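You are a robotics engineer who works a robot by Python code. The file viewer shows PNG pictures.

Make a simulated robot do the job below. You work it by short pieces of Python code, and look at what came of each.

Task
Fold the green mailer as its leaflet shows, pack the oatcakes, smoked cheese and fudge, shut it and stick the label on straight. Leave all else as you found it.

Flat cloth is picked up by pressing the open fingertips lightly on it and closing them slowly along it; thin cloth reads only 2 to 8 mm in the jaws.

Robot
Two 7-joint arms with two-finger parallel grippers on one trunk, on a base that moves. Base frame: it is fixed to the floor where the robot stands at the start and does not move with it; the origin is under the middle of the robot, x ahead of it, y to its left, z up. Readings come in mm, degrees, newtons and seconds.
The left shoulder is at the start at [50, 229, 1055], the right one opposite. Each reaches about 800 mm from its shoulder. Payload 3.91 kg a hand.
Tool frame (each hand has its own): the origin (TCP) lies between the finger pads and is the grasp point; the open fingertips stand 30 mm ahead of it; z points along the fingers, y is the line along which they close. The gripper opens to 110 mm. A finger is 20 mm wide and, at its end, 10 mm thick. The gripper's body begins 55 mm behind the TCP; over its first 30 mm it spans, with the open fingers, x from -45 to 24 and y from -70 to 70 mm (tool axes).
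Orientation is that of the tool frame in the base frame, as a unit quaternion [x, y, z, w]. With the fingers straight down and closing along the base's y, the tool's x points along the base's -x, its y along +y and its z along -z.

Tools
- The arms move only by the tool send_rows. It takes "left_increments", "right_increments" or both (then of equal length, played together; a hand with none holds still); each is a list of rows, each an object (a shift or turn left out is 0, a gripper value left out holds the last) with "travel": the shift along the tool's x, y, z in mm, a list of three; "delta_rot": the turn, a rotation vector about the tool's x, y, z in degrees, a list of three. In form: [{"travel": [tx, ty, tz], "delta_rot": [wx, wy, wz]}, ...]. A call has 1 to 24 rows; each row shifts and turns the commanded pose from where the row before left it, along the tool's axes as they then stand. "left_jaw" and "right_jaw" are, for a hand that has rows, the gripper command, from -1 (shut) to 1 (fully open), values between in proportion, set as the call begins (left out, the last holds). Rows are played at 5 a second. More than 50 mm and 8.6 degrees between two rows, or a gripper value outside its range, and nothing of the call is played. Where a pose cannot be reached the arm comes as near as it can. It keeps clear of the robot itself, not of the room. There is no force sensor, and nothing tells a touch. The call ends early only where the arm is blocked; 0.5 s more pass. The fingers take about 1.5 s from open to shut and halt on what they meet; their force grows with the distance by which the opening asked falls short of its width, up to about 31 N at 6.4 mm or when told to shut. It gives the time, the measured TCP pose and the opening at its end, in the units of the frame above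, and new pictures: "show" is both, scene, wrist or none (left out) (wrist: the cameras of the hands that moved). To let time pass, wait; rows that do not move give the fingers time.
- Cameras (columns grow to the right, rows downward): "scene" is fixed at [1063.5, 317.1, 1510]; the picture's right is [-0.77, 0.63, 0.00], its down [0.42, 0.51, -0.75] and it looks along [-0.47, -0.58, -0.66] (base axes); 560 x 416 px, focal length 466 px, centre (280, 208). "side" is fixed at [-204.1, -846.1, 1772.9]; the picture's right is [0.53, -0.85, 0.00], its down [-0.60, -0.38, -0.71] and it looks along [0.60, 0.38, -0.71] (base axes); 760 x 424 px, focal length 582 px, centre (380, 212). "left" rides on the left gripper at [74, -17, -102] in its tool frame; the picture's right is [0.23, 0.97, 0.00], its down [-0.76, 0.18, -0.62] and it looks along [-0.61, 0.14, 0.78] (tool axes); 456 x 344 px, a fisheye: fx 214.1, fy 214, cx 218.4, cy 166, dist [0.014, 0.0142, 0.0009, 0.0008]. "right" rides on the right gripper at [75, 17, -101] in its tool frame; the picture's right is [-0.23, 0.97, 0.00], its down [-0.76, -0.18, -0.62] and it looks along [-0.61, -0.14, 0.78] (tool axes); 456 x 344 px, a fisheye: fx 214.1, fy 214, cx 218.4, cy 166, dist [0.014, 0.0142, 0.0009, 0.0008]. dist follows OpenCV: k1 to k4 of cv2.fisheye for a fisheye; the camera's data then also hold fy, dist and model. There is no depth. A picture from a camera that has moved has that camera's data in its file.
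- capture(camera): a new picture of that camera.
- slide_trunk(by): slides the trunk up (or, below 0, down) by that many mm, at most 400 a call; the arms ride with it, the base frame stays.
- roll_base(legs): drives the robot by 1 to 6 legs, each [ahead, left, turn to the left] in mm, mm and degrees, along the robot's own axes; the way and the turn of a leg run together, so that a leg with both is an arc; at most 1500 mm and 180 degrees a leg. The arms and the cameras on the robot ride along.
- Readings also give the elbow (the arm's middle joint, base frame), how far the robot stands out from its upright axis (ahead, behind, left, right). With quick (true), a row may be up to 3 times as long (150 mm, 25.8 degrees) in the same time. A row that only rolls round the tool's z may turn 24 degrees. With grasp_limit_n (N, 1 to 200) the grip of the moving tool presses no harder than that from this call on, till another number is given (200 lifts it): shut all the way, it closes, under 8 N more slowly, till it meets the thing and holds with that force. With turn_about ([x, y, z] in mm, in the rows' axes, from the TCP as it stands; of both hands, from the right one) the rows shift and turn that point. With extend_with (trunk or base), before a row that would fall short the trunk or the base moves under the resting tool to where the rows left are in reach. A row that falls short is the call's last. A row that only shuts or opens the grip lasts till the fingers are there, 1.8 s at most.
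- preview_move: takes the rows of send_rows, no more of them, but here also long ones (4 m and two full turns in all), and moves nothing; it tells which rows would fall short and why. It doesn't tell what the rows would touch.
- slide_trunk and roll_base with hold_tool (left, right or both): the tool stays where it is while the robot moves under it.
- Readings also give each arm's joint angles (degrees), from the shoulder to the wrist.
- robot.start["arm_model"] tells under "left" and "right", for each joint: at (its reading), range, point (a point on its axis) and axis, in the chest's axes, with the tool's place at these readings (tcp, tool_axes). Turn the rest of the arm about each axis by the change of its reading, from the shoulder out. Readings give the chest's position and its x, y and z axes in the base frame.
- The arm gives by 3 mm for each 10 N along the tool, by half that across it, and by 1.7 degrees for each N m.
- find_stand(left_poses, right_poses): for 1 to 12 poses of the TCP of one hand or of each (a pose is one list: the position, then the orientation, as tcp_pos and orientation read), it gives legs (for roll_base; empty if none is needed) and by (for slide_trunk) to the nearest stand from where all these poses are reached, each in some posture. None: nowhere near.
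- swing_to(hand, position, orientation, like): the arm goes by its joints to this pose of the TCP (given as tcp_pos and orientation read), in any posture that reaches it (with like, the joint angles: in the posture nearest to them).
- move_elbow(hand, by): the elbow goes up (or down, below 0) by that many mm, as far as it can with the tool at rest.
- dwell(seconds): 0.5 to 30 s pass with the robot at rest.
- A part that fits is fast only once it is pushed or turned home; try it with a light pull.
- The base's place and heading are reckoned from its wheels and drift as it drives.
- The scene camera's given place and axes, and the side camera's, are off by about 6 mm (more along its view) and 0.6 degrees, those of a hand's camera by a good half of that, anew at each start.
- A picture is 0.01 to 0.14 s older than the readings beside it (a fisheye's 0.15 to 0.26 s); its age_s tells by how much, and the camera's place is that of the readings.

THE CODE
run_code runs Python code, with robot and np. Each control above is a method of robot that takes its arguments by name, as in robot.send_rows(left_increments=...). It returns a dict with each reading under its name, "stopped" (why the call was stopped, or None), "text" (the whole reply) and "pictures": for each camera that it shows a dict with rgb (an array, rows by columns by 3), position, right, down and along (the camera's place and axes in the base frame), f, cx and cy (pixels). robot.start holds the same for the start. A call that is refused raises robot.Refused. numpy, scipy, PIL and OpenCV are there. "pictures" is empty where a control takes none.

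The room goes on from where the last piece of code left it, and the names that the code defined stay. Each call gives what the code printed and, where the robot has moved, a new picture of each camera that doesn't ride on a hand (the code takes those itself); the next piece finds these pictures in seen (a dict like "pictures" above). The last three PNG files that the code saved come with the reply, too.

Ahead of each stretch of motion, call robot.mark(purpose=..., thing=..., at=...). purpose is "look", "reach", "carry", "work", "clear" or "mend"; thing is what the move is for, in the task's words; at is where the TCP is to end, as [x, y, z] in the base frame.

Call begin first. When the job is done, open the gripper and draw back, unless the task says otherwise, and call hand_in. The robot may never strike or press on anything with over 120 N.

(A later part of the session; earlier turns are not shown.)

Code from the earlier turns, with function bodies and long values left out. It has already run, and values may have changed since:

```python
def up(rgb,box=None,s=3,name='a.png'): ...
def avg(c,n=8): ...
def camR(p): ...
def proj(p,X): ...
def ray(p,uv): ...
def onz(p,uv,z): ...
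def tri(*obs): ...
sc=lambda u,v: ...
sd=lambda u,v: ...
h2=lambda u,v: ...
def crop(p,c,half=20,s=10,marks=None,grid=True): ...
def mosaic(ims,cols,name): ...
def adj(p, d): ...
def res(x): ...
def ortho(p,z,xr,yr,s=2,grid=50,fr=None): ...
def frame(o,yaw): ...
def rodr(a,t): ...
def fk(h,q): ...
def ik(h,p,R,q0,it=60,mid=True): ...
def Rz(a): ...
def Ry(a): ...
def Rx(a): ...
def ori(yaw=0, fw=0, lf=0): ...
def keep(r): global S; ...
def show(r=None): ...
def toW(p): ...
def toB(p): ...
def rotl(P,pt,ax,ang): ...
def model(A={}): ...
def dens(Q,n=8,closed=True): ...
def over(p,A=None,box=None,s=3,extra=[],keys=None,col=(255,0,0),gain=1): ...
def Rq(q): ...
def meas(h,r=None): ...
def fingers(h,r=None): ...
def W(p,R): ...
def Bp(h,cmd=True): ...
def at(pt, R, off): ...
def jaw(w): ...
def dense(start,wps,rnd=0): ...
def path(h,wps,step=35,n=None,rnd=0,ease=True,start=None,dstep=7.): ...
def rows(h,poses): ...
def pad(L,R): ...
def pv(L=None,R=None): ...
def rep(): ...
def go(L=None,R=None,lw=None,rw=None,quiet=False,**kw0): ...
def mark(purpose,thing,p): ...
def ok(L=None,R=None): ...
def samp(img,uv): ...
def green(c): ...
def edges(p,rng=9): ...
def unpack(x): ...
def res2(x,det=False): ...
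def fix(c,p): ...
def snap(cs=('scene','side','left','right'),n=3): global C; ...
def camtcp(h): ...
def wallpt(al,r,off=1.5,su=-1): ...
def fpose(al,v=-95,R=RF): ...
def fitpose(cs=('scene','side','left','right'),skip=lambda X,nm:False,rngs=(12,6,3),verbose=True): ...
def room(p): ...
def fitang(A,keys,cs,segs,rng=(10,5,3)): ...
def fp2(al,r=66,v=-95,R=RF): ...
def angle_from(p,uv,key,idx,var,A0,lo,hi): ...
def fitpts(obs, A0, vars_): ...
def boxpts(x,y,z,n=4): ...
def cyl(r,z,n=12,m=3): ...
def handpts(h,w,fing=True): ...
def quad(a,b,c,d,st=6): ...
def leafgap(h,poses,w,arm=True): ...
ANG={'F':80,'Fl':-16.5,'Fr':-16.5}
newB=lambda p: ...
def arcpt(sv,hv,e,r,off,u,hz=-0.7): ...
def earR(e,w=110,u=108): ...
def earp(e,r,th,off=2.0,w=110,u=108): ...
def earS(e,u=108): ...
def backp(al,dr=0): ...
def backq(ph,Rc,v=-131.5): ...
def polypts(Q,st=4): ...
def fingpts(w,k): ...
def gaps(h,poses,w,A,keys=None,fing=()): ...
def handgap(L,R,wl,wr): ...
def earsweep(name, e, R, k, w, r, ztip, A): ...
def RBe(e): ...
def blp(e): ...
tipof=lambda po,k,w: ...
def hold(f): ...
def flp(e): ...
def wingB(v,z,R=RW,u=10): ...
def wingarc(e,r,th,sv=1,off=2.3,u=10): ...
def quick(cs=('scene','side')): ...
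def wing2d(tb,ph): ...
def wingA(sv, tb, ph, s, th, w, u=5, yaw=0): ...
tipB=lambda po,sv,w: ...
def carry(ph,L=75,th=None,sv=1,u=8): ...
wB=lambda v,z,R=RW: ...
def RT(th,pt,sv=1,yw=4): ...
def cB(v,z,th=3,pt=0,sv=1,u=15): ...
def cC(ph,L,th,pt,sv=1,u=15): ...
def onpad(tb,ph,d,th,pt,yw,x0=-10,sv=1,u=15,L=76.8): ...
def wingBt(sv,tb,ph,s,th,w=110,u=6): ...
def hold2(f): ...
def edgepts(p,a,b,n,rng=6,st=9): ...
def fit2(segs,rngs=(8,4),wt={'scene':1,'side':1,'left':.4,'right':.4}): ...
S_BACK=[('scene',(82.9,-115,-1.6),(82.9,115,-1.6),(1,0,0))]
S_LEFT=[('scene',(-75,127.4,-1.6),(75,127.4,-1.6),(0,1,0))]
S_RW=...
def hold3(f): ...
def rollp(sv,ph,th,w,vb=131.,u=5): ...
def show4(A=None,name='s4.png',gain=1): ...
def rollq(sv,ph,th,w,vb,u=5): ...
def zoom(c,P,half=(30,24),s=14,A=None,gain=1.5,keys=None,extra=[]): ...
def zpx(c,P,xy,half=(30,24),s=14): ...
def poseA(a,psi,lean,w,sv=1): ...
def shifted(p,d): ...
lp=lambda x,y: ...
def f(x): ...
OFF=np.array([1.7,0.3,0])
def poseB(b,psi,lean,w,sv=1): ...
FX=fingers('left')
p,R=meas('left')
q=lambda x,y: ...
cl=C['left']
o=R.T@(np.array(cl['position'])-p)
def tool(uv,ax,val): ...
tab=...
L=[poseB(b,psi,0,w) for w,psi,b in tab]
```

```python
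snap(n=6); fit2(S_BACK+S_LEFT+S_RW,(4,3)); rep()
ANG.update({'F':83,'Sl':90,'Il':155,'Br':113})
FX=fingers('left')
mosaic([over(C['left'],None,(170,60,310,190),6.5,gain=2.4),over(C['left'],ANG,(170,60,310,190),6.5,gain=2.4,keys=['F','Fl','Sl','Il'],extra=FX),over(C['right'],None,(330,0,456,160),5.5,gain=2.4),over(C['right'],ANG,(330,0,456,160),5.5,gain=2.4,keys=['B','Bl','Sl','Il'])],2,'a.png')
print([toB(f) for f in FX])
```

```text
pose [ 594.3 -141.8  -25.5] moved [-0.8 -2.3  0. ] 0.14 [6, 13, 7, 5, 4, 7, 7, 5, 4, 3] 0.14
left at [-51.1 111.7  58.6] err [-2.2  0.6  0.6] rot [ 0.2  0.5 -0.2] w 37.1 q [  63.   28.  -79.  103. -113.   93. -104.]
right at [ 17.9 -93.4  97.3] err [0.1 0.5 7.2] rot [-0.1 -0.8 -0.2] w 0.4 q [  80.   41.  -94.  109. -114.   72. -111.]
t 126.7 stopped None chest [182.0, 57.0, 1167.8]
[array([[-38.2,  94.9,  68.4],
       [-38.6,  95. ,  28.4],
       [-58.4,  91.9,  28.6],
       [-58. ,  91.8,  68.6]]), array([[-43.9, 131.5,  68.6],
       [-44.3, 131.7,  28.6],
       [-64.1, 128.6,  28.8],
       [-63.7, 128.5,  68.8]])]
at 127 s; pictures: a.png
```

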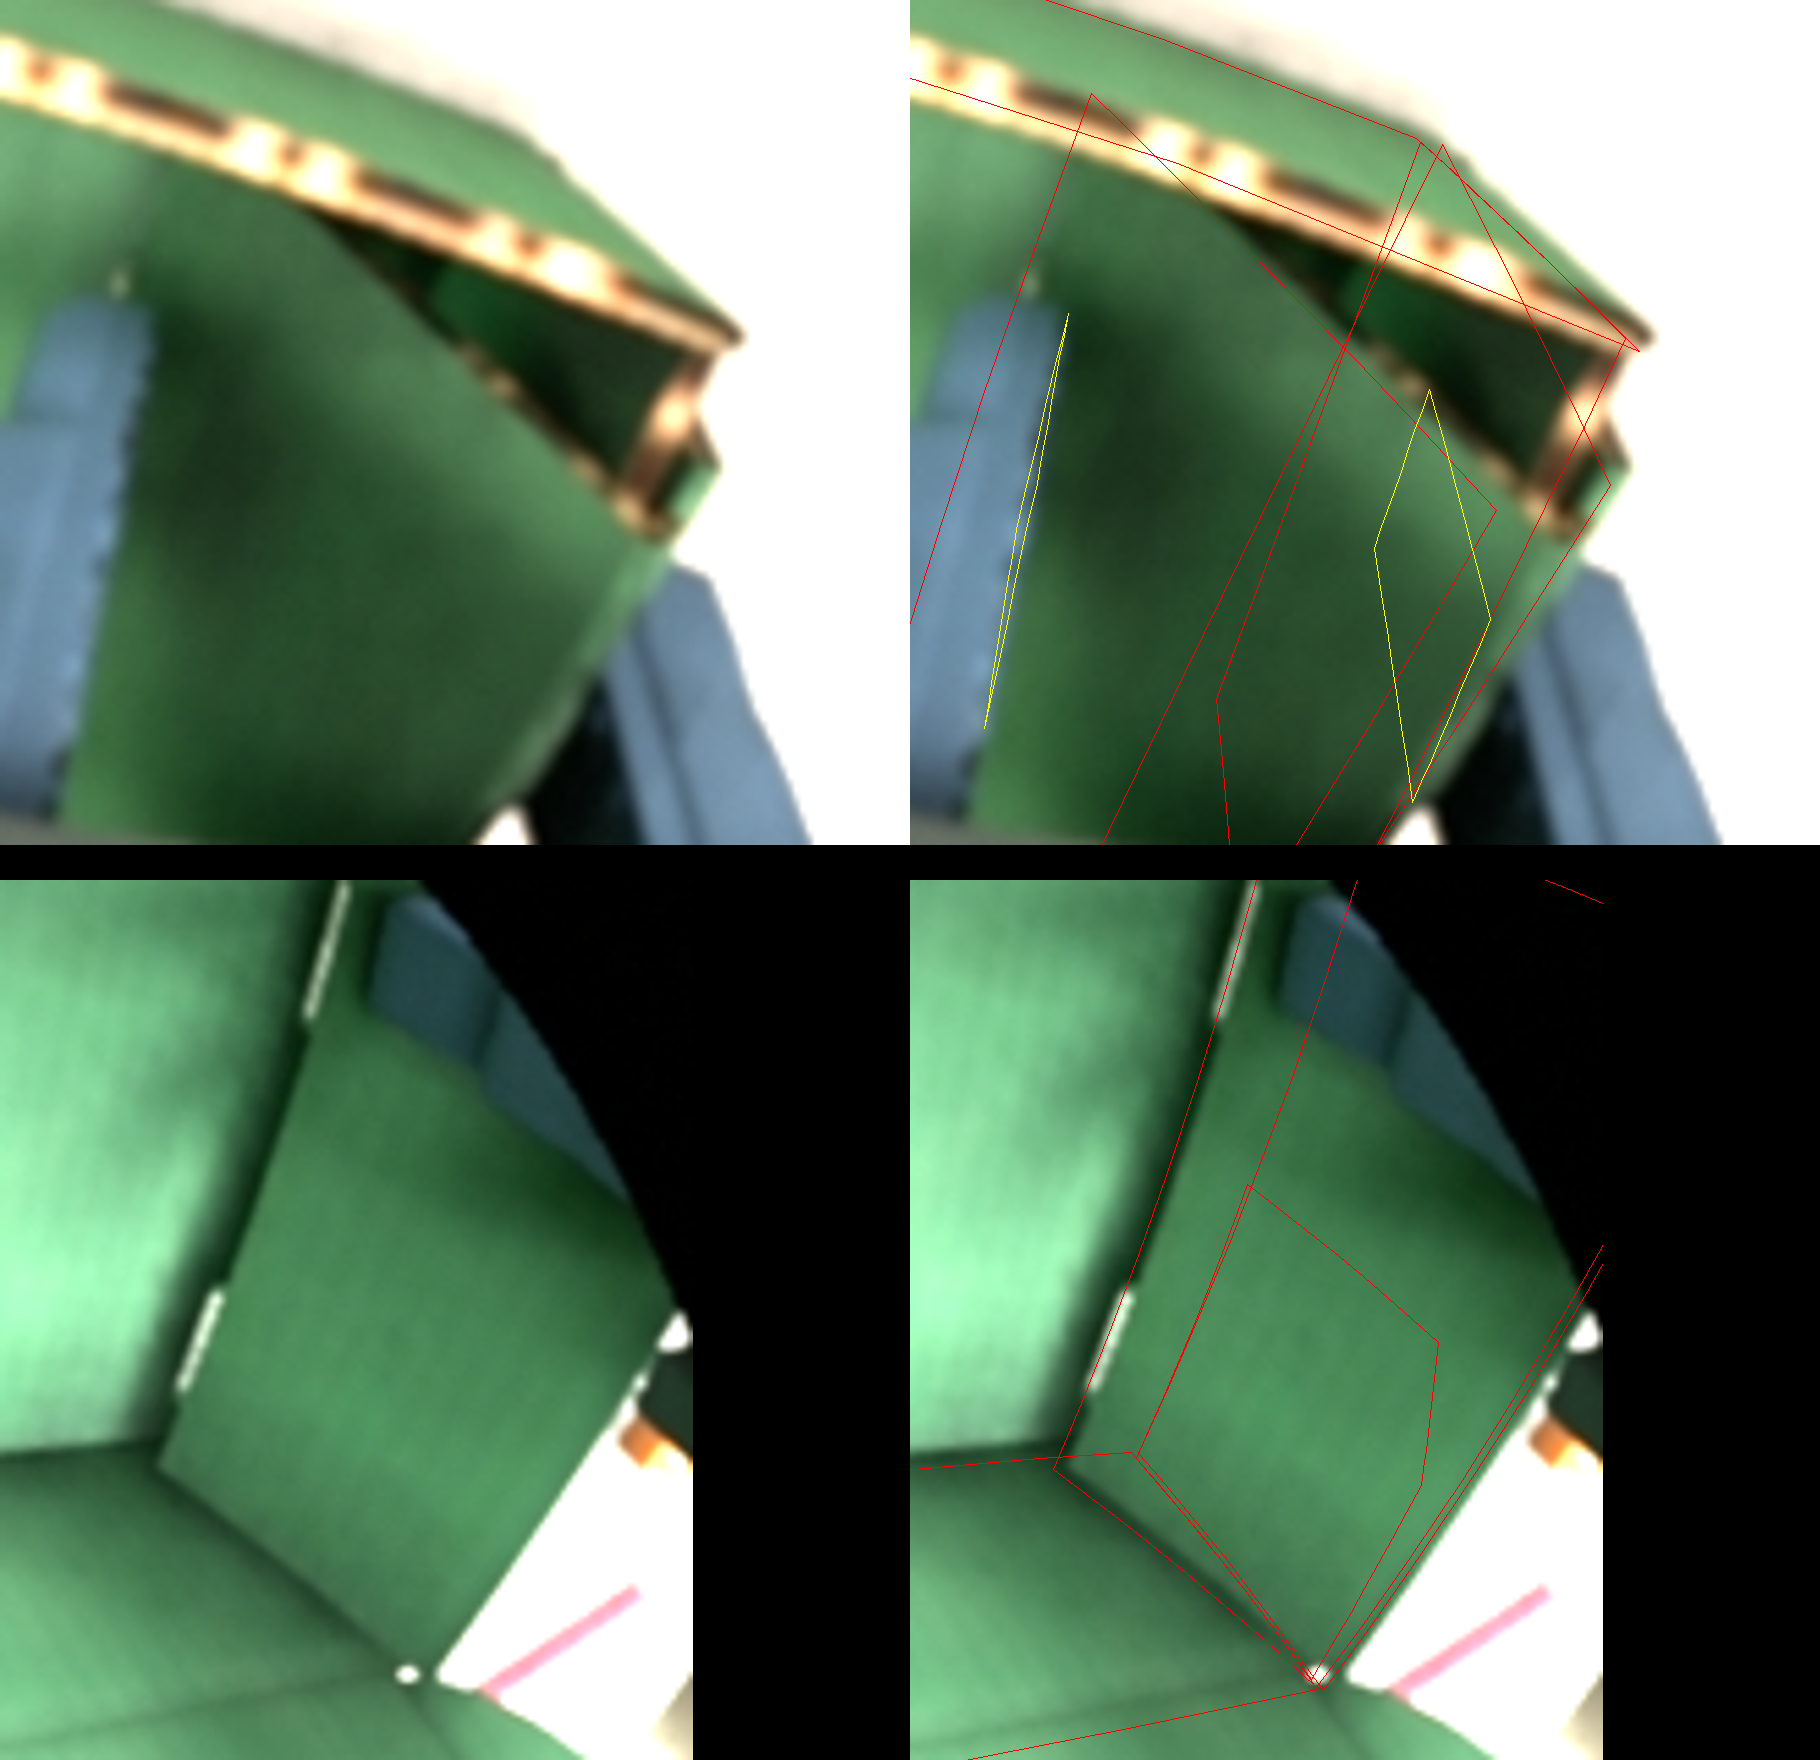

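```python
L=[((-49,121,52),ori(2)),((-49,121.8,50),ori(0)),((-49,121.8,50),ori(0)),((-49,121.8,47),ori(0)),((-49,121.8,44),ori(0)),((-49,121.8,44),ori(0))]
L=[(np.array(p,float),R) for p,R in L]
mark('work','mailer left inner wall',L[-1][0])
go(L,lw=0)
snap(n=5); fit2(S_BACK+S_LEFT+S_RW,(4,3)); ANG.update({'Il':180,'F':85,'Sl':90}); show4(None,'a.png',1.4)
mosaic([over(C['left'],None,(170,60,310,190),6.5,gain=2.4),over(C['left'],ANG,(170,60,310,190),6.5,gain=2.4,keys=['F','Fl','Sl','Il']),over(C['right'],None,(330,0,456,160),5.5,gain=2.4),over(C['right'],ANG,(330,0,456,160),5.5,gain=2.4,keys=['B','Bl','Sl','Il'])],2,'b.png')
```

```text
left at [-49.4 124.4  52.8] err [-0.4  2.6  8.8] rot [-0.1 -0.2 -0.1] w 8.7 q [  63.   30.  -80.  103. -114.   91. -114.]
right at [ 17.7 -93.4  97.3] err [-0.1  0.5  7.2] rot [-0.1 -0.9 -0.2] w 0.4 q [  79.   41.  -94.  109. -114.   72. -111.]
t 127.9 stopped None chest [182.5, 56.4, 1169.0]
pose [ 594.8 -142.1  -25.8] moved [ 0.5 -0.   0. ] -0.26 [6, 13, 7, 5, 4, 7, 7, 5, 4, 3] 0.14
at 128 s; pictures: scene, side, a.png, b.png
```

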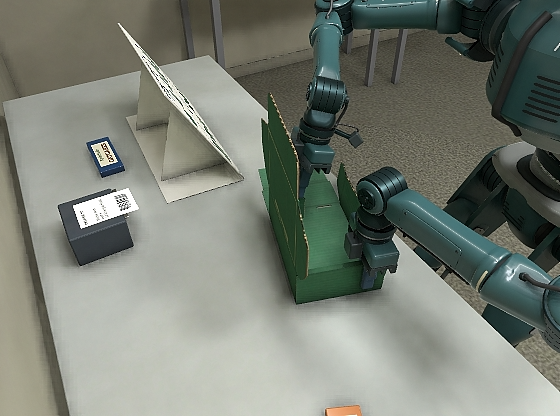

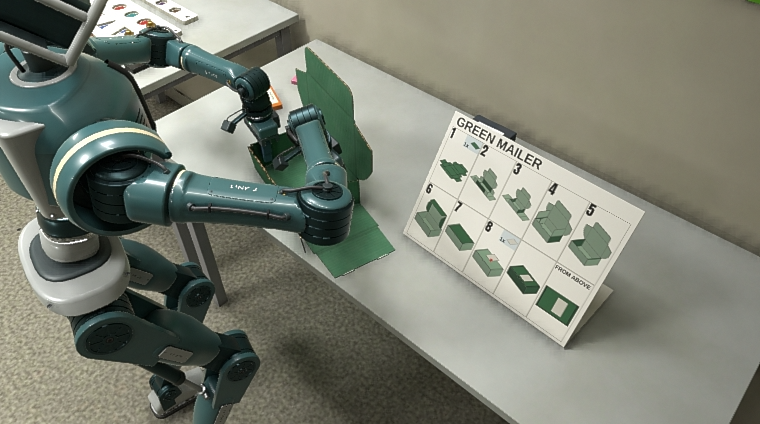

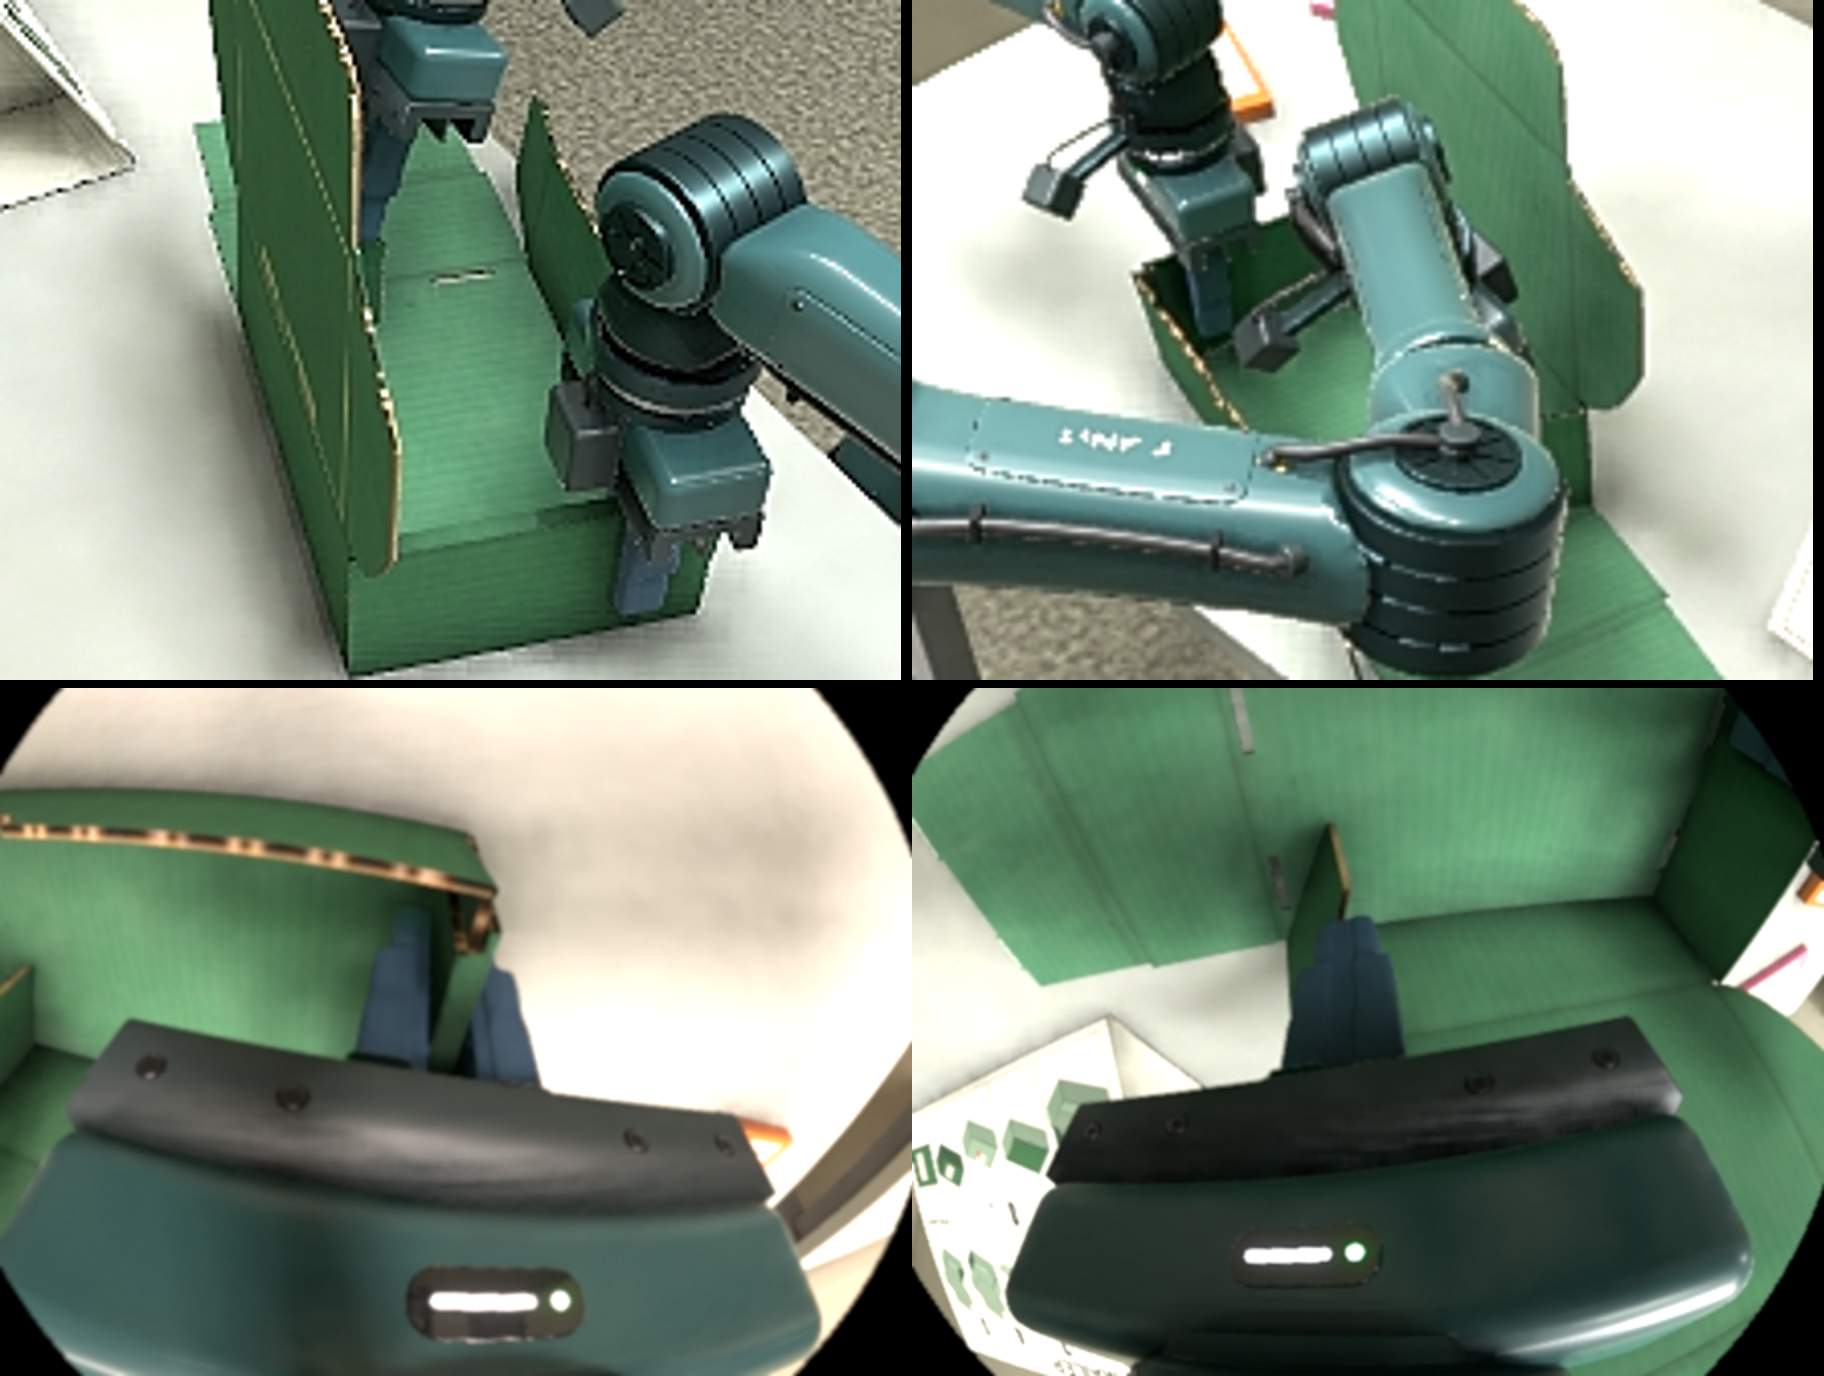

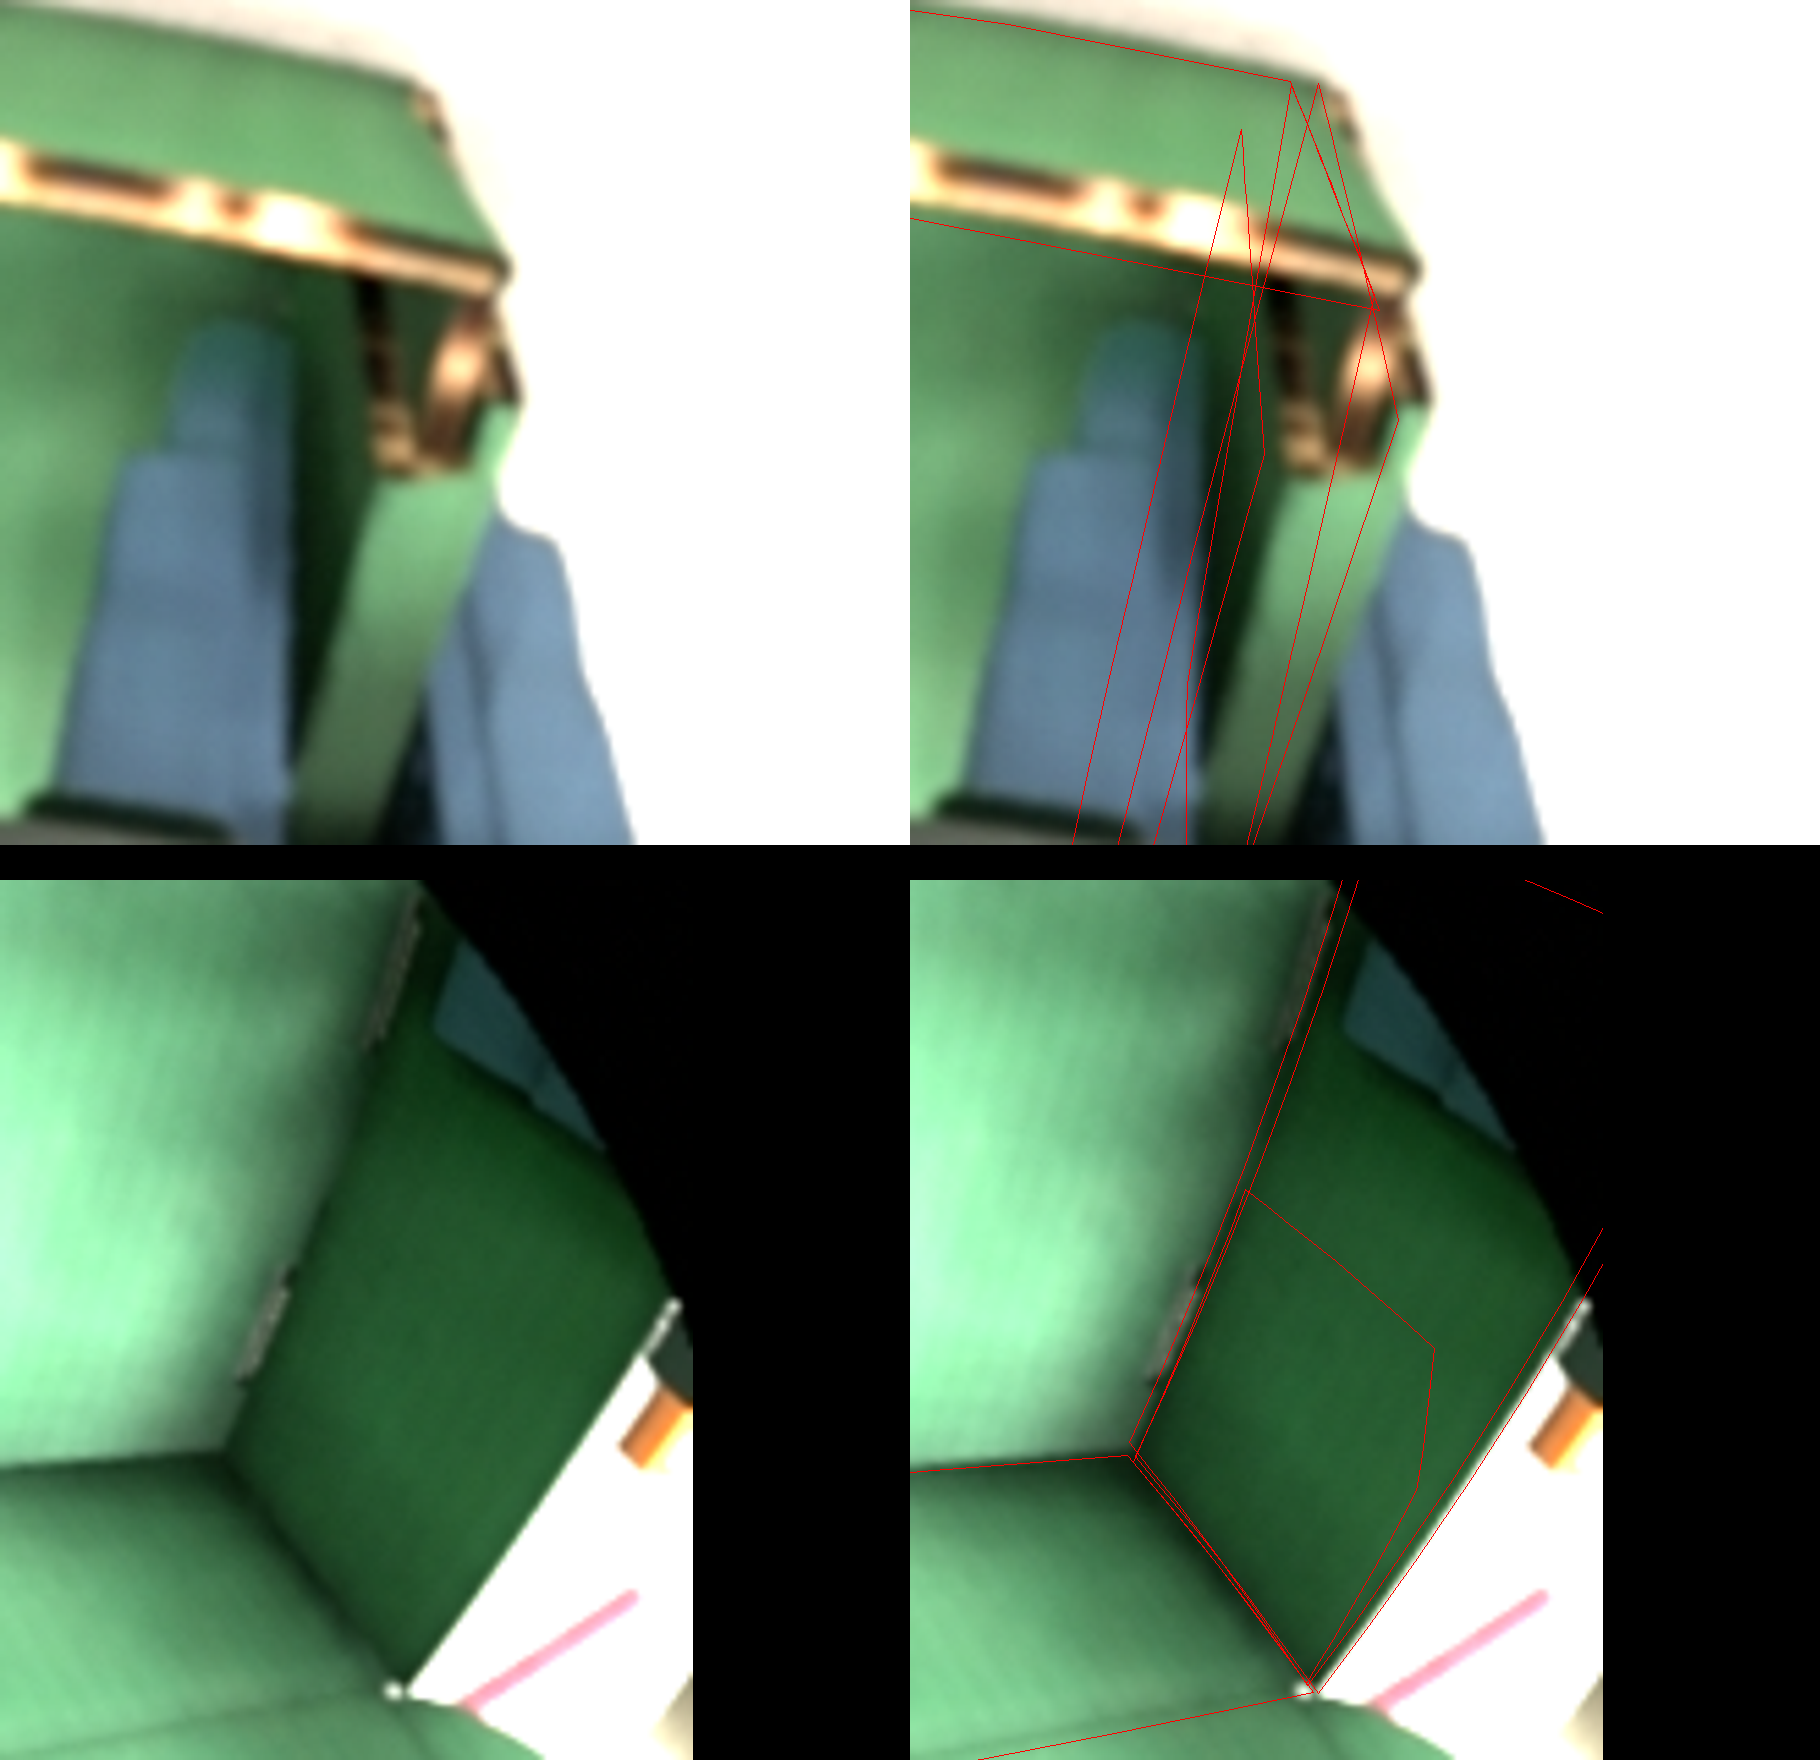

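```python
snap(n=12)
mosaic([zoom('right',(43,118,0),(20,20),22,gain=3.2),zoom('right',(-43,118,0),(20,20),22,gain=3.2),zoom('side',(-43,118,0),(20,20),22,gain=3),zoom('left',(-50,118,0),(30,30),14.6,gain=3.5)],2,'a.png')
```

```text
at 128 s; pictures: a.png
```

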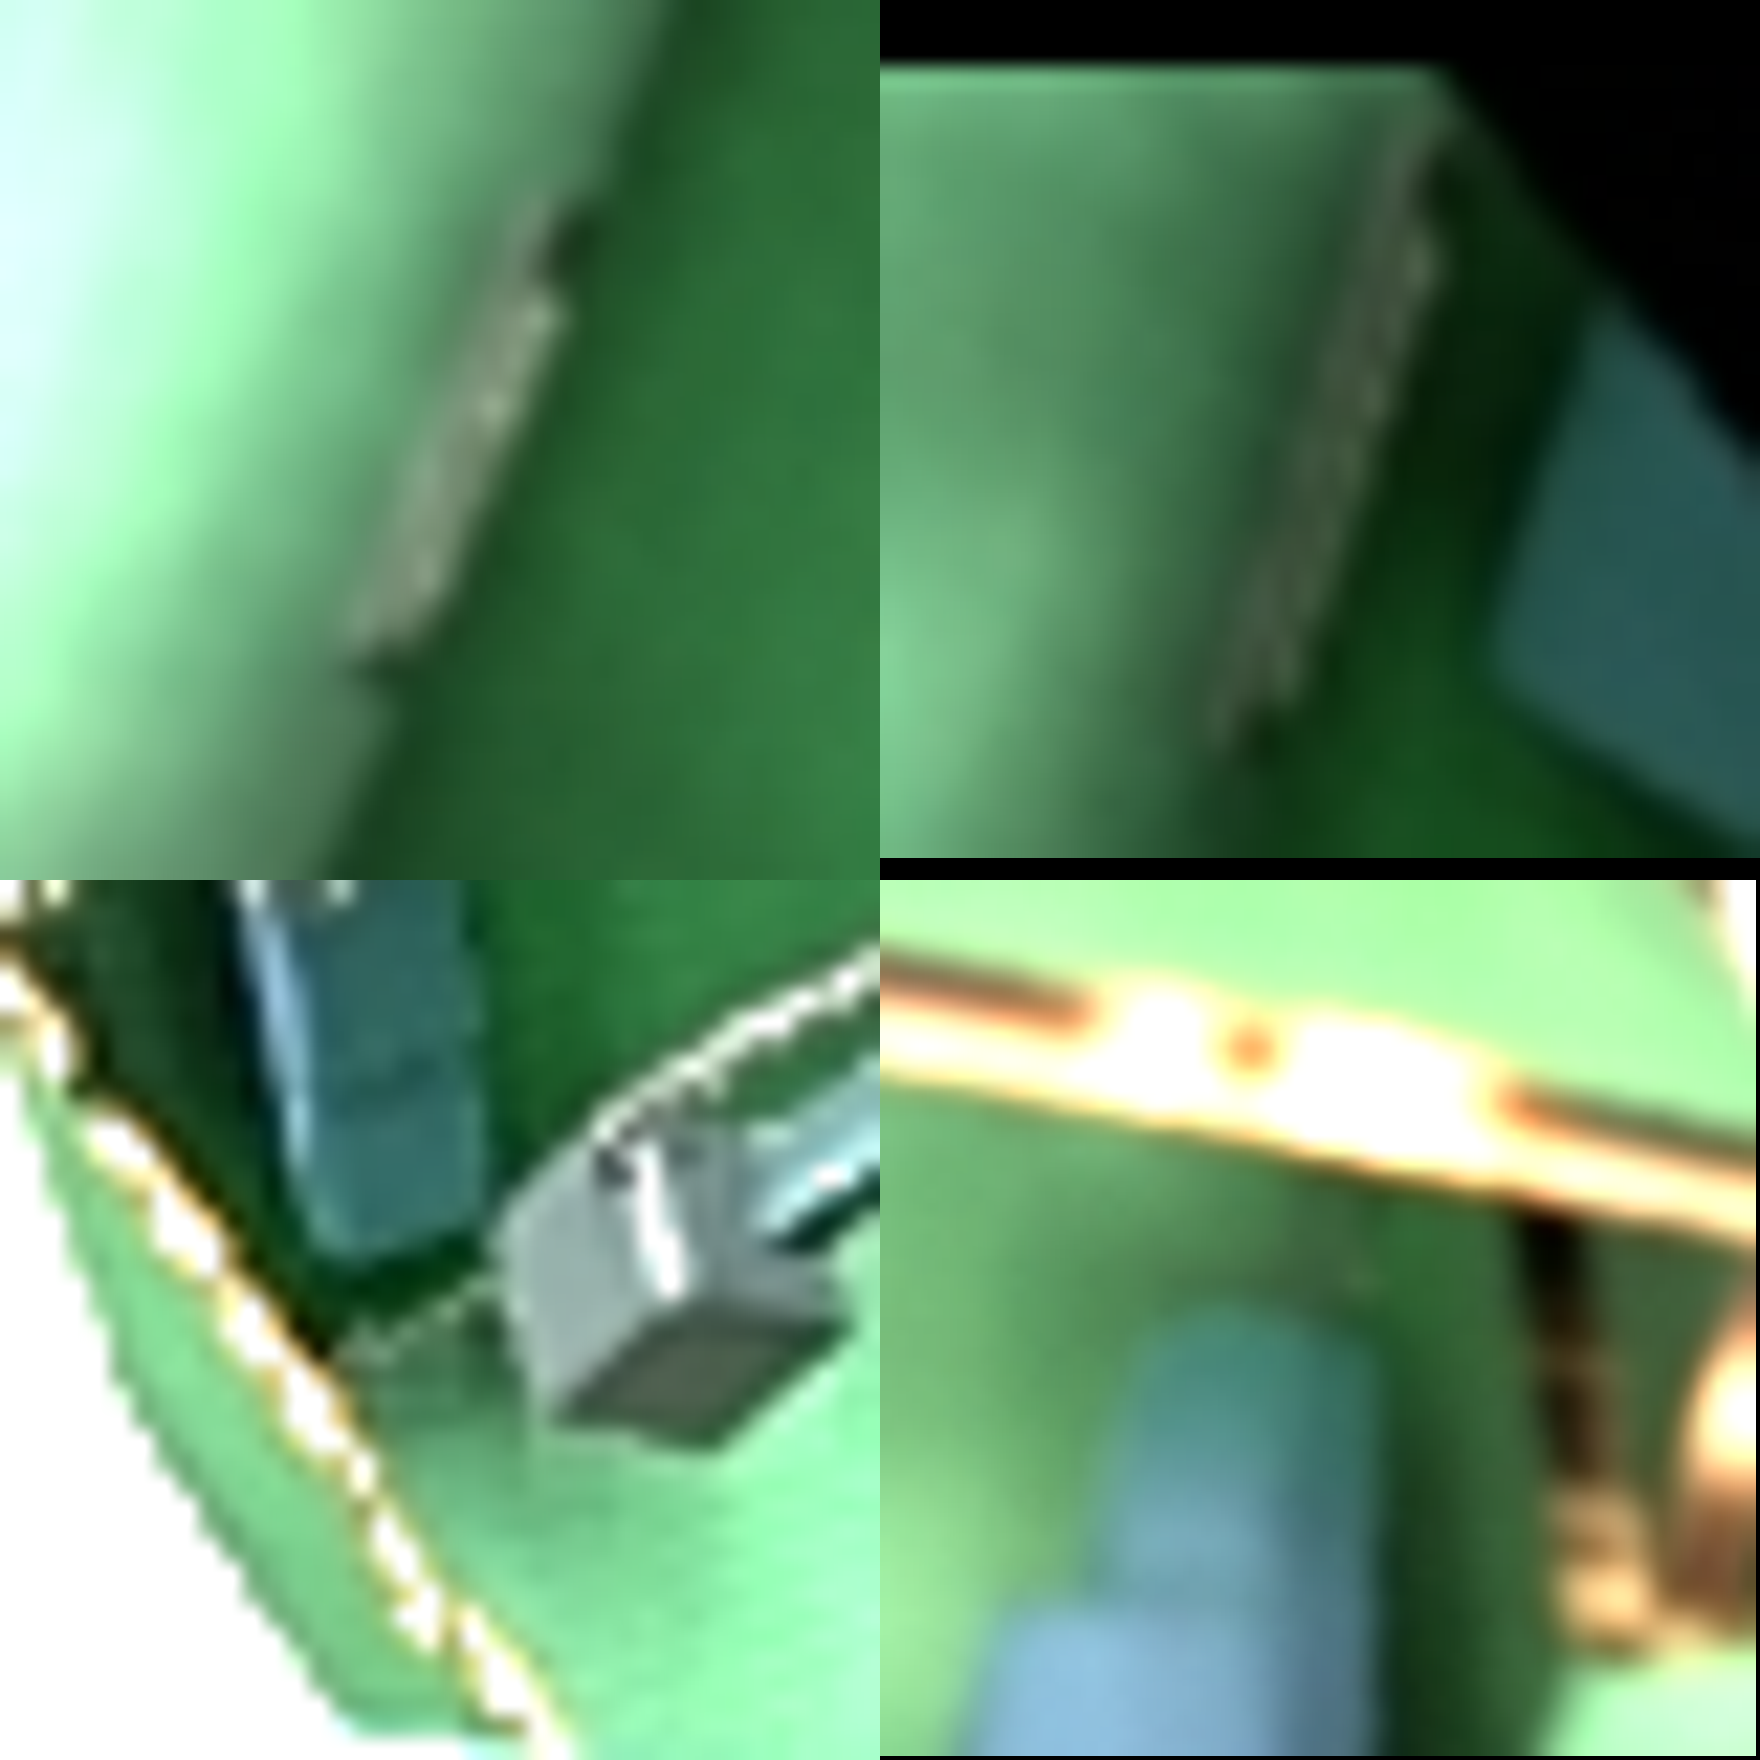

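```python
po=(np.array([-49,123.5,51.]),ori(0))
mark('work','mailer left tabs (check that they hold)',po[0])
go([po,po],lw=24)
snap(n=5); show4(None,'a.png',1.4)
mosaic([over(C['left'],None,(170,60,310,190),6.5,gain=2.4),over(C['right'],None,(330,0,456,160),5.5,gain=2.4)],2,'b.png')
```

```text
left at [-49.3 123.3  51.3] err [-0.3 -0.2  0.3] rot [-0.2  0.2  0.1] w 24.6 q [  63.   30.  -80.  103. -113.   91. -114.]
right at [ 17.6 -93.5  97.1] err [-0.1  0.2  7. ] rot [ 0.1 -0.8 -0. ] w 0.4 q [  80.   41.  -94.  110. -114.   72. -111.]
t 129.1 stopped None chest [182.6, 55.3, 1168.5]
at 129 s; pictures: scene, side, a.png, b.png
```

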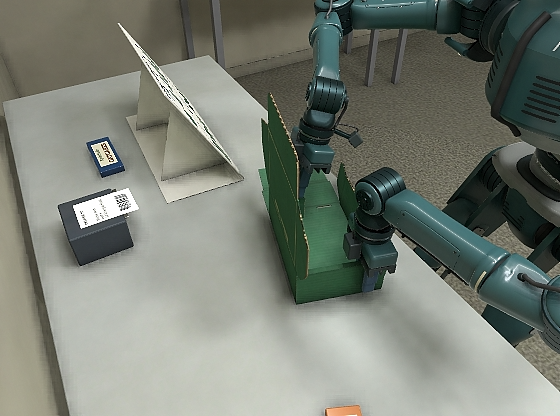

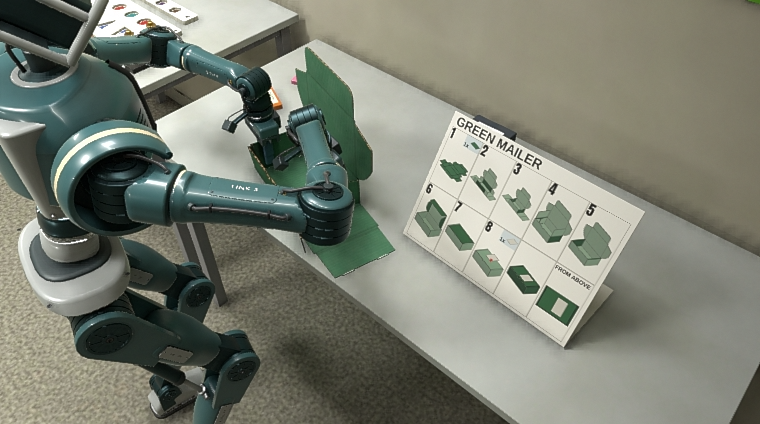

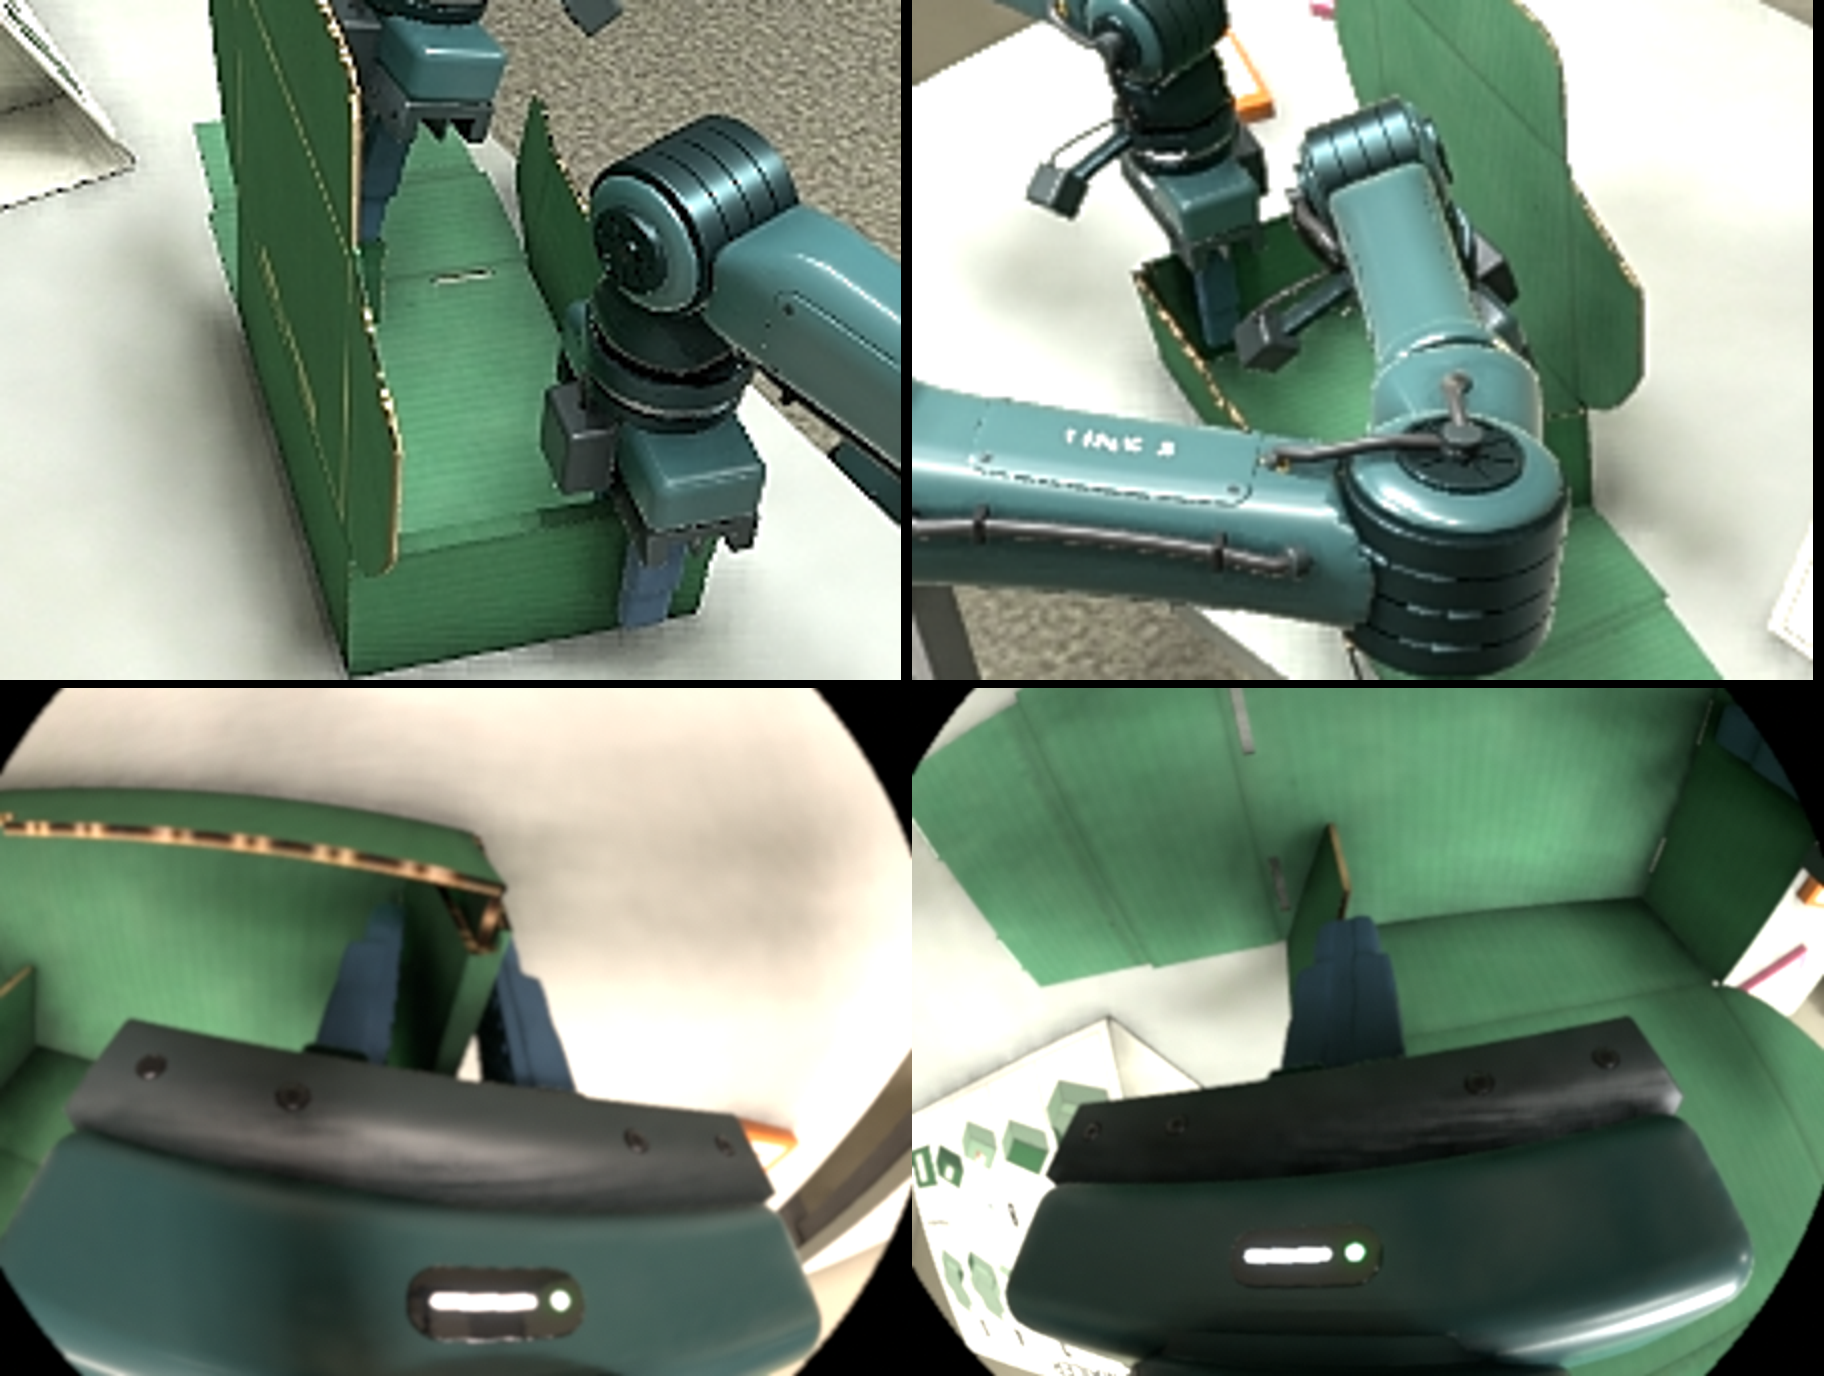

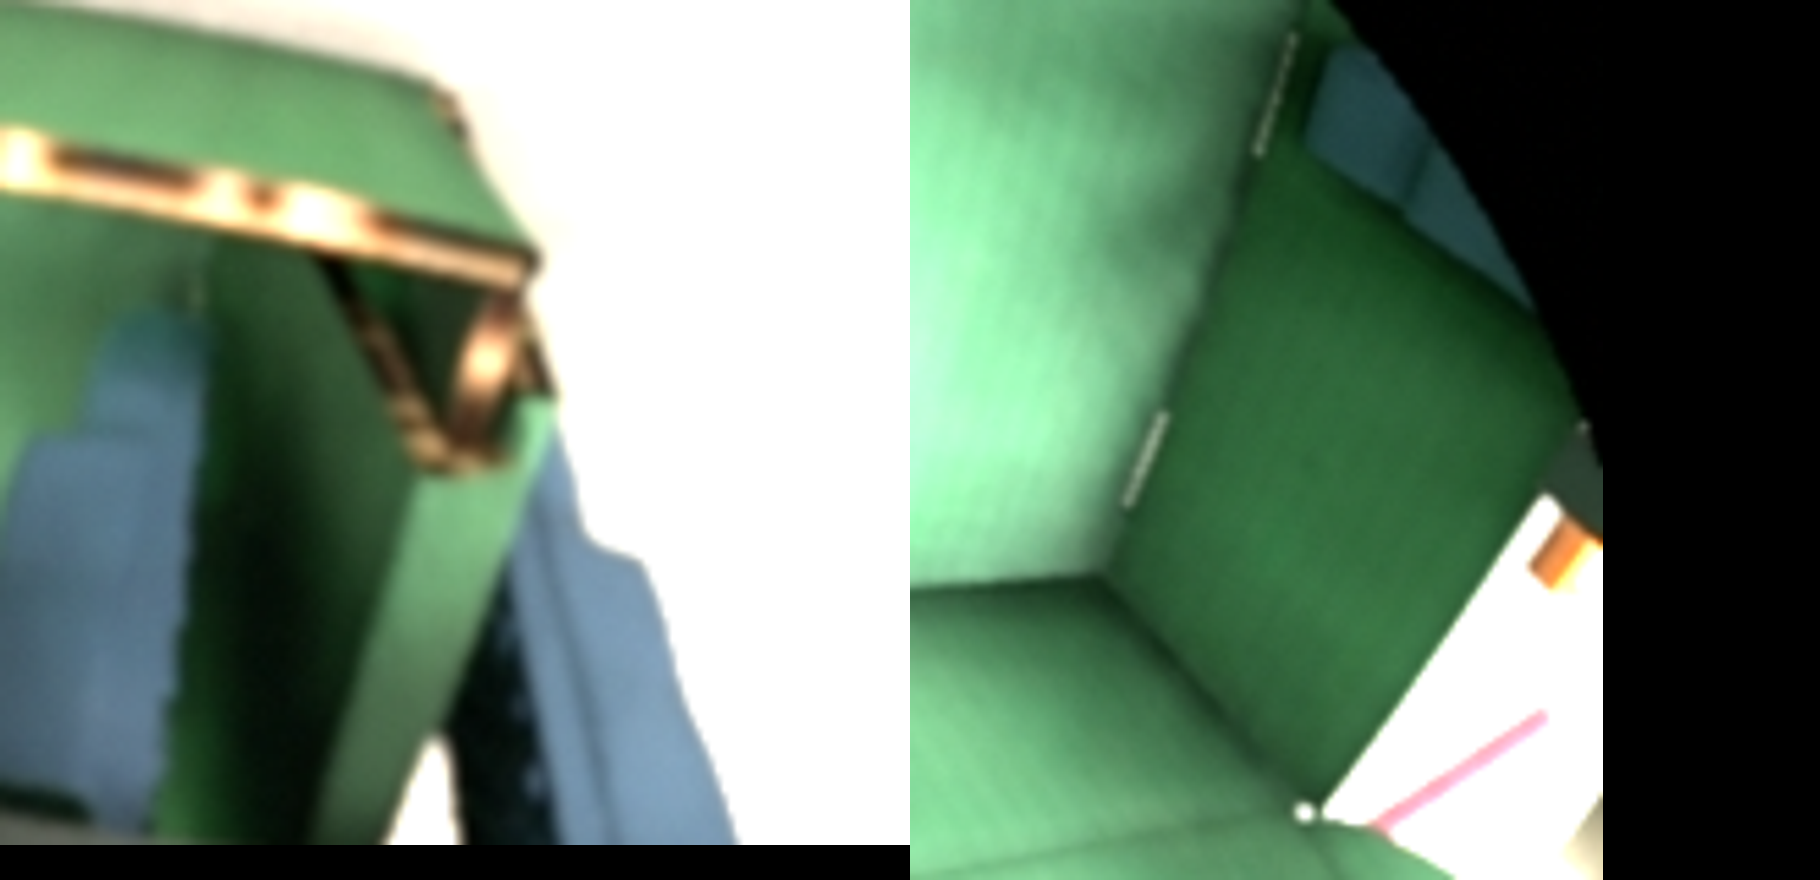

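```python
def poseE(e,psi,w,z=51): return at((e[0],e[1],z),ori(psi),(-10,-w/2,0))   # by the inner finger's pad edge that touches the inner wall
L=[poseE((-39,110),8,39),poseE((-40,109.5),16.5,54),poseE((-42,109),25,54),poseE((-44,109),33.5,54),poseE((-46.5,109),42,54),poseE((-49.5,108.7),50,54)]
print(L[-1][0],ok(L),handgap(L,[Bp('right')],54,0))
mark('mend','mailer front-left corner',L[-1][0])
go(L,lw=54)
snap(n=5); fit2(S_BACK+S_LEFT+S_RW,(6,3)); ANG.update({'Il':170,'F':83,'Sl':88.5}); show4(None,'a.png',1.2); FX=fingers('left')
mosaic([over(C['left'],None,(170,90,310,200),6.5,gain=2.2),over(C['left'],ANG,(170,90,310,200),6.5,gain=2.2,keys=['F','Sl','Il'],extra=FX),zoom('scene',(-80,115,45),A=ANG,keys=['F','Sl','Il'],extra=FX),zoom('side',(-80,115,45),A=ANG,keys=['F','Sl','Il'],extra=FX)],2,'b.png')
print([toB(f) for f in FX]); rep()
```

```text
6 rows: every row is in reach
[-76.6 118.4  51. ] True 95
left at [-77.  117.5  51.2] err [-0.4 -0.9  0.2] rot [-0.5 -0.1  0.3] w 53.9 q [  56.   31.  -74.  109. -118.   96.  -62.]
right at [ 17.6 -93.3  97.1] err [-0.1  0.5  7. ] rot [ 0.1 -0.8 -0. ] w 0.4 q [  79.   41.  -94.  109. -114.   72. -111.]
t 130.7 stopped None chest [183.2, 55.6, 1169.6]
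pose [ 594.7 -142.   -25.8] moved [-0.1 -0.   0. ] -0.0 [6, 16, 7, 5, 4, 7, 7, 5, 4, 3] 0.22
[array([[-49.7, 108. ,  61.3],
       [-49.7, 107.7,  21.3],
       [-62.4,  92.3,  21.4],
       [-62.5,  92.6,  61.4]]), array([[ -91.2,  142.5,   60.9],
       [ -91.1,  142.1,   20.9],
       [-103.9,  126.7,   21.1],
       [-104. ,  127.1,   61.1]])]
left at [-76.8 117.5  51.2] err [-0.4 -0.9  0.2] rot [-0.5 -0.1  0.3] w 53.9 q [  56.   31.  -74.  109. -118.   96.  -62.]
right at [ 17.7 -93.3  97.1] err [-0.1  0.5  7. ] rot [ 0.1 -0.8 -0. ] w 0.4 q [  79.   41.  -94.  109. -114.   72. -111.]
t 130.7 stopped None chest [183.2, 55.6, 1169.6]
at 131 s; pictures: scene, side, a.png, b.png
```

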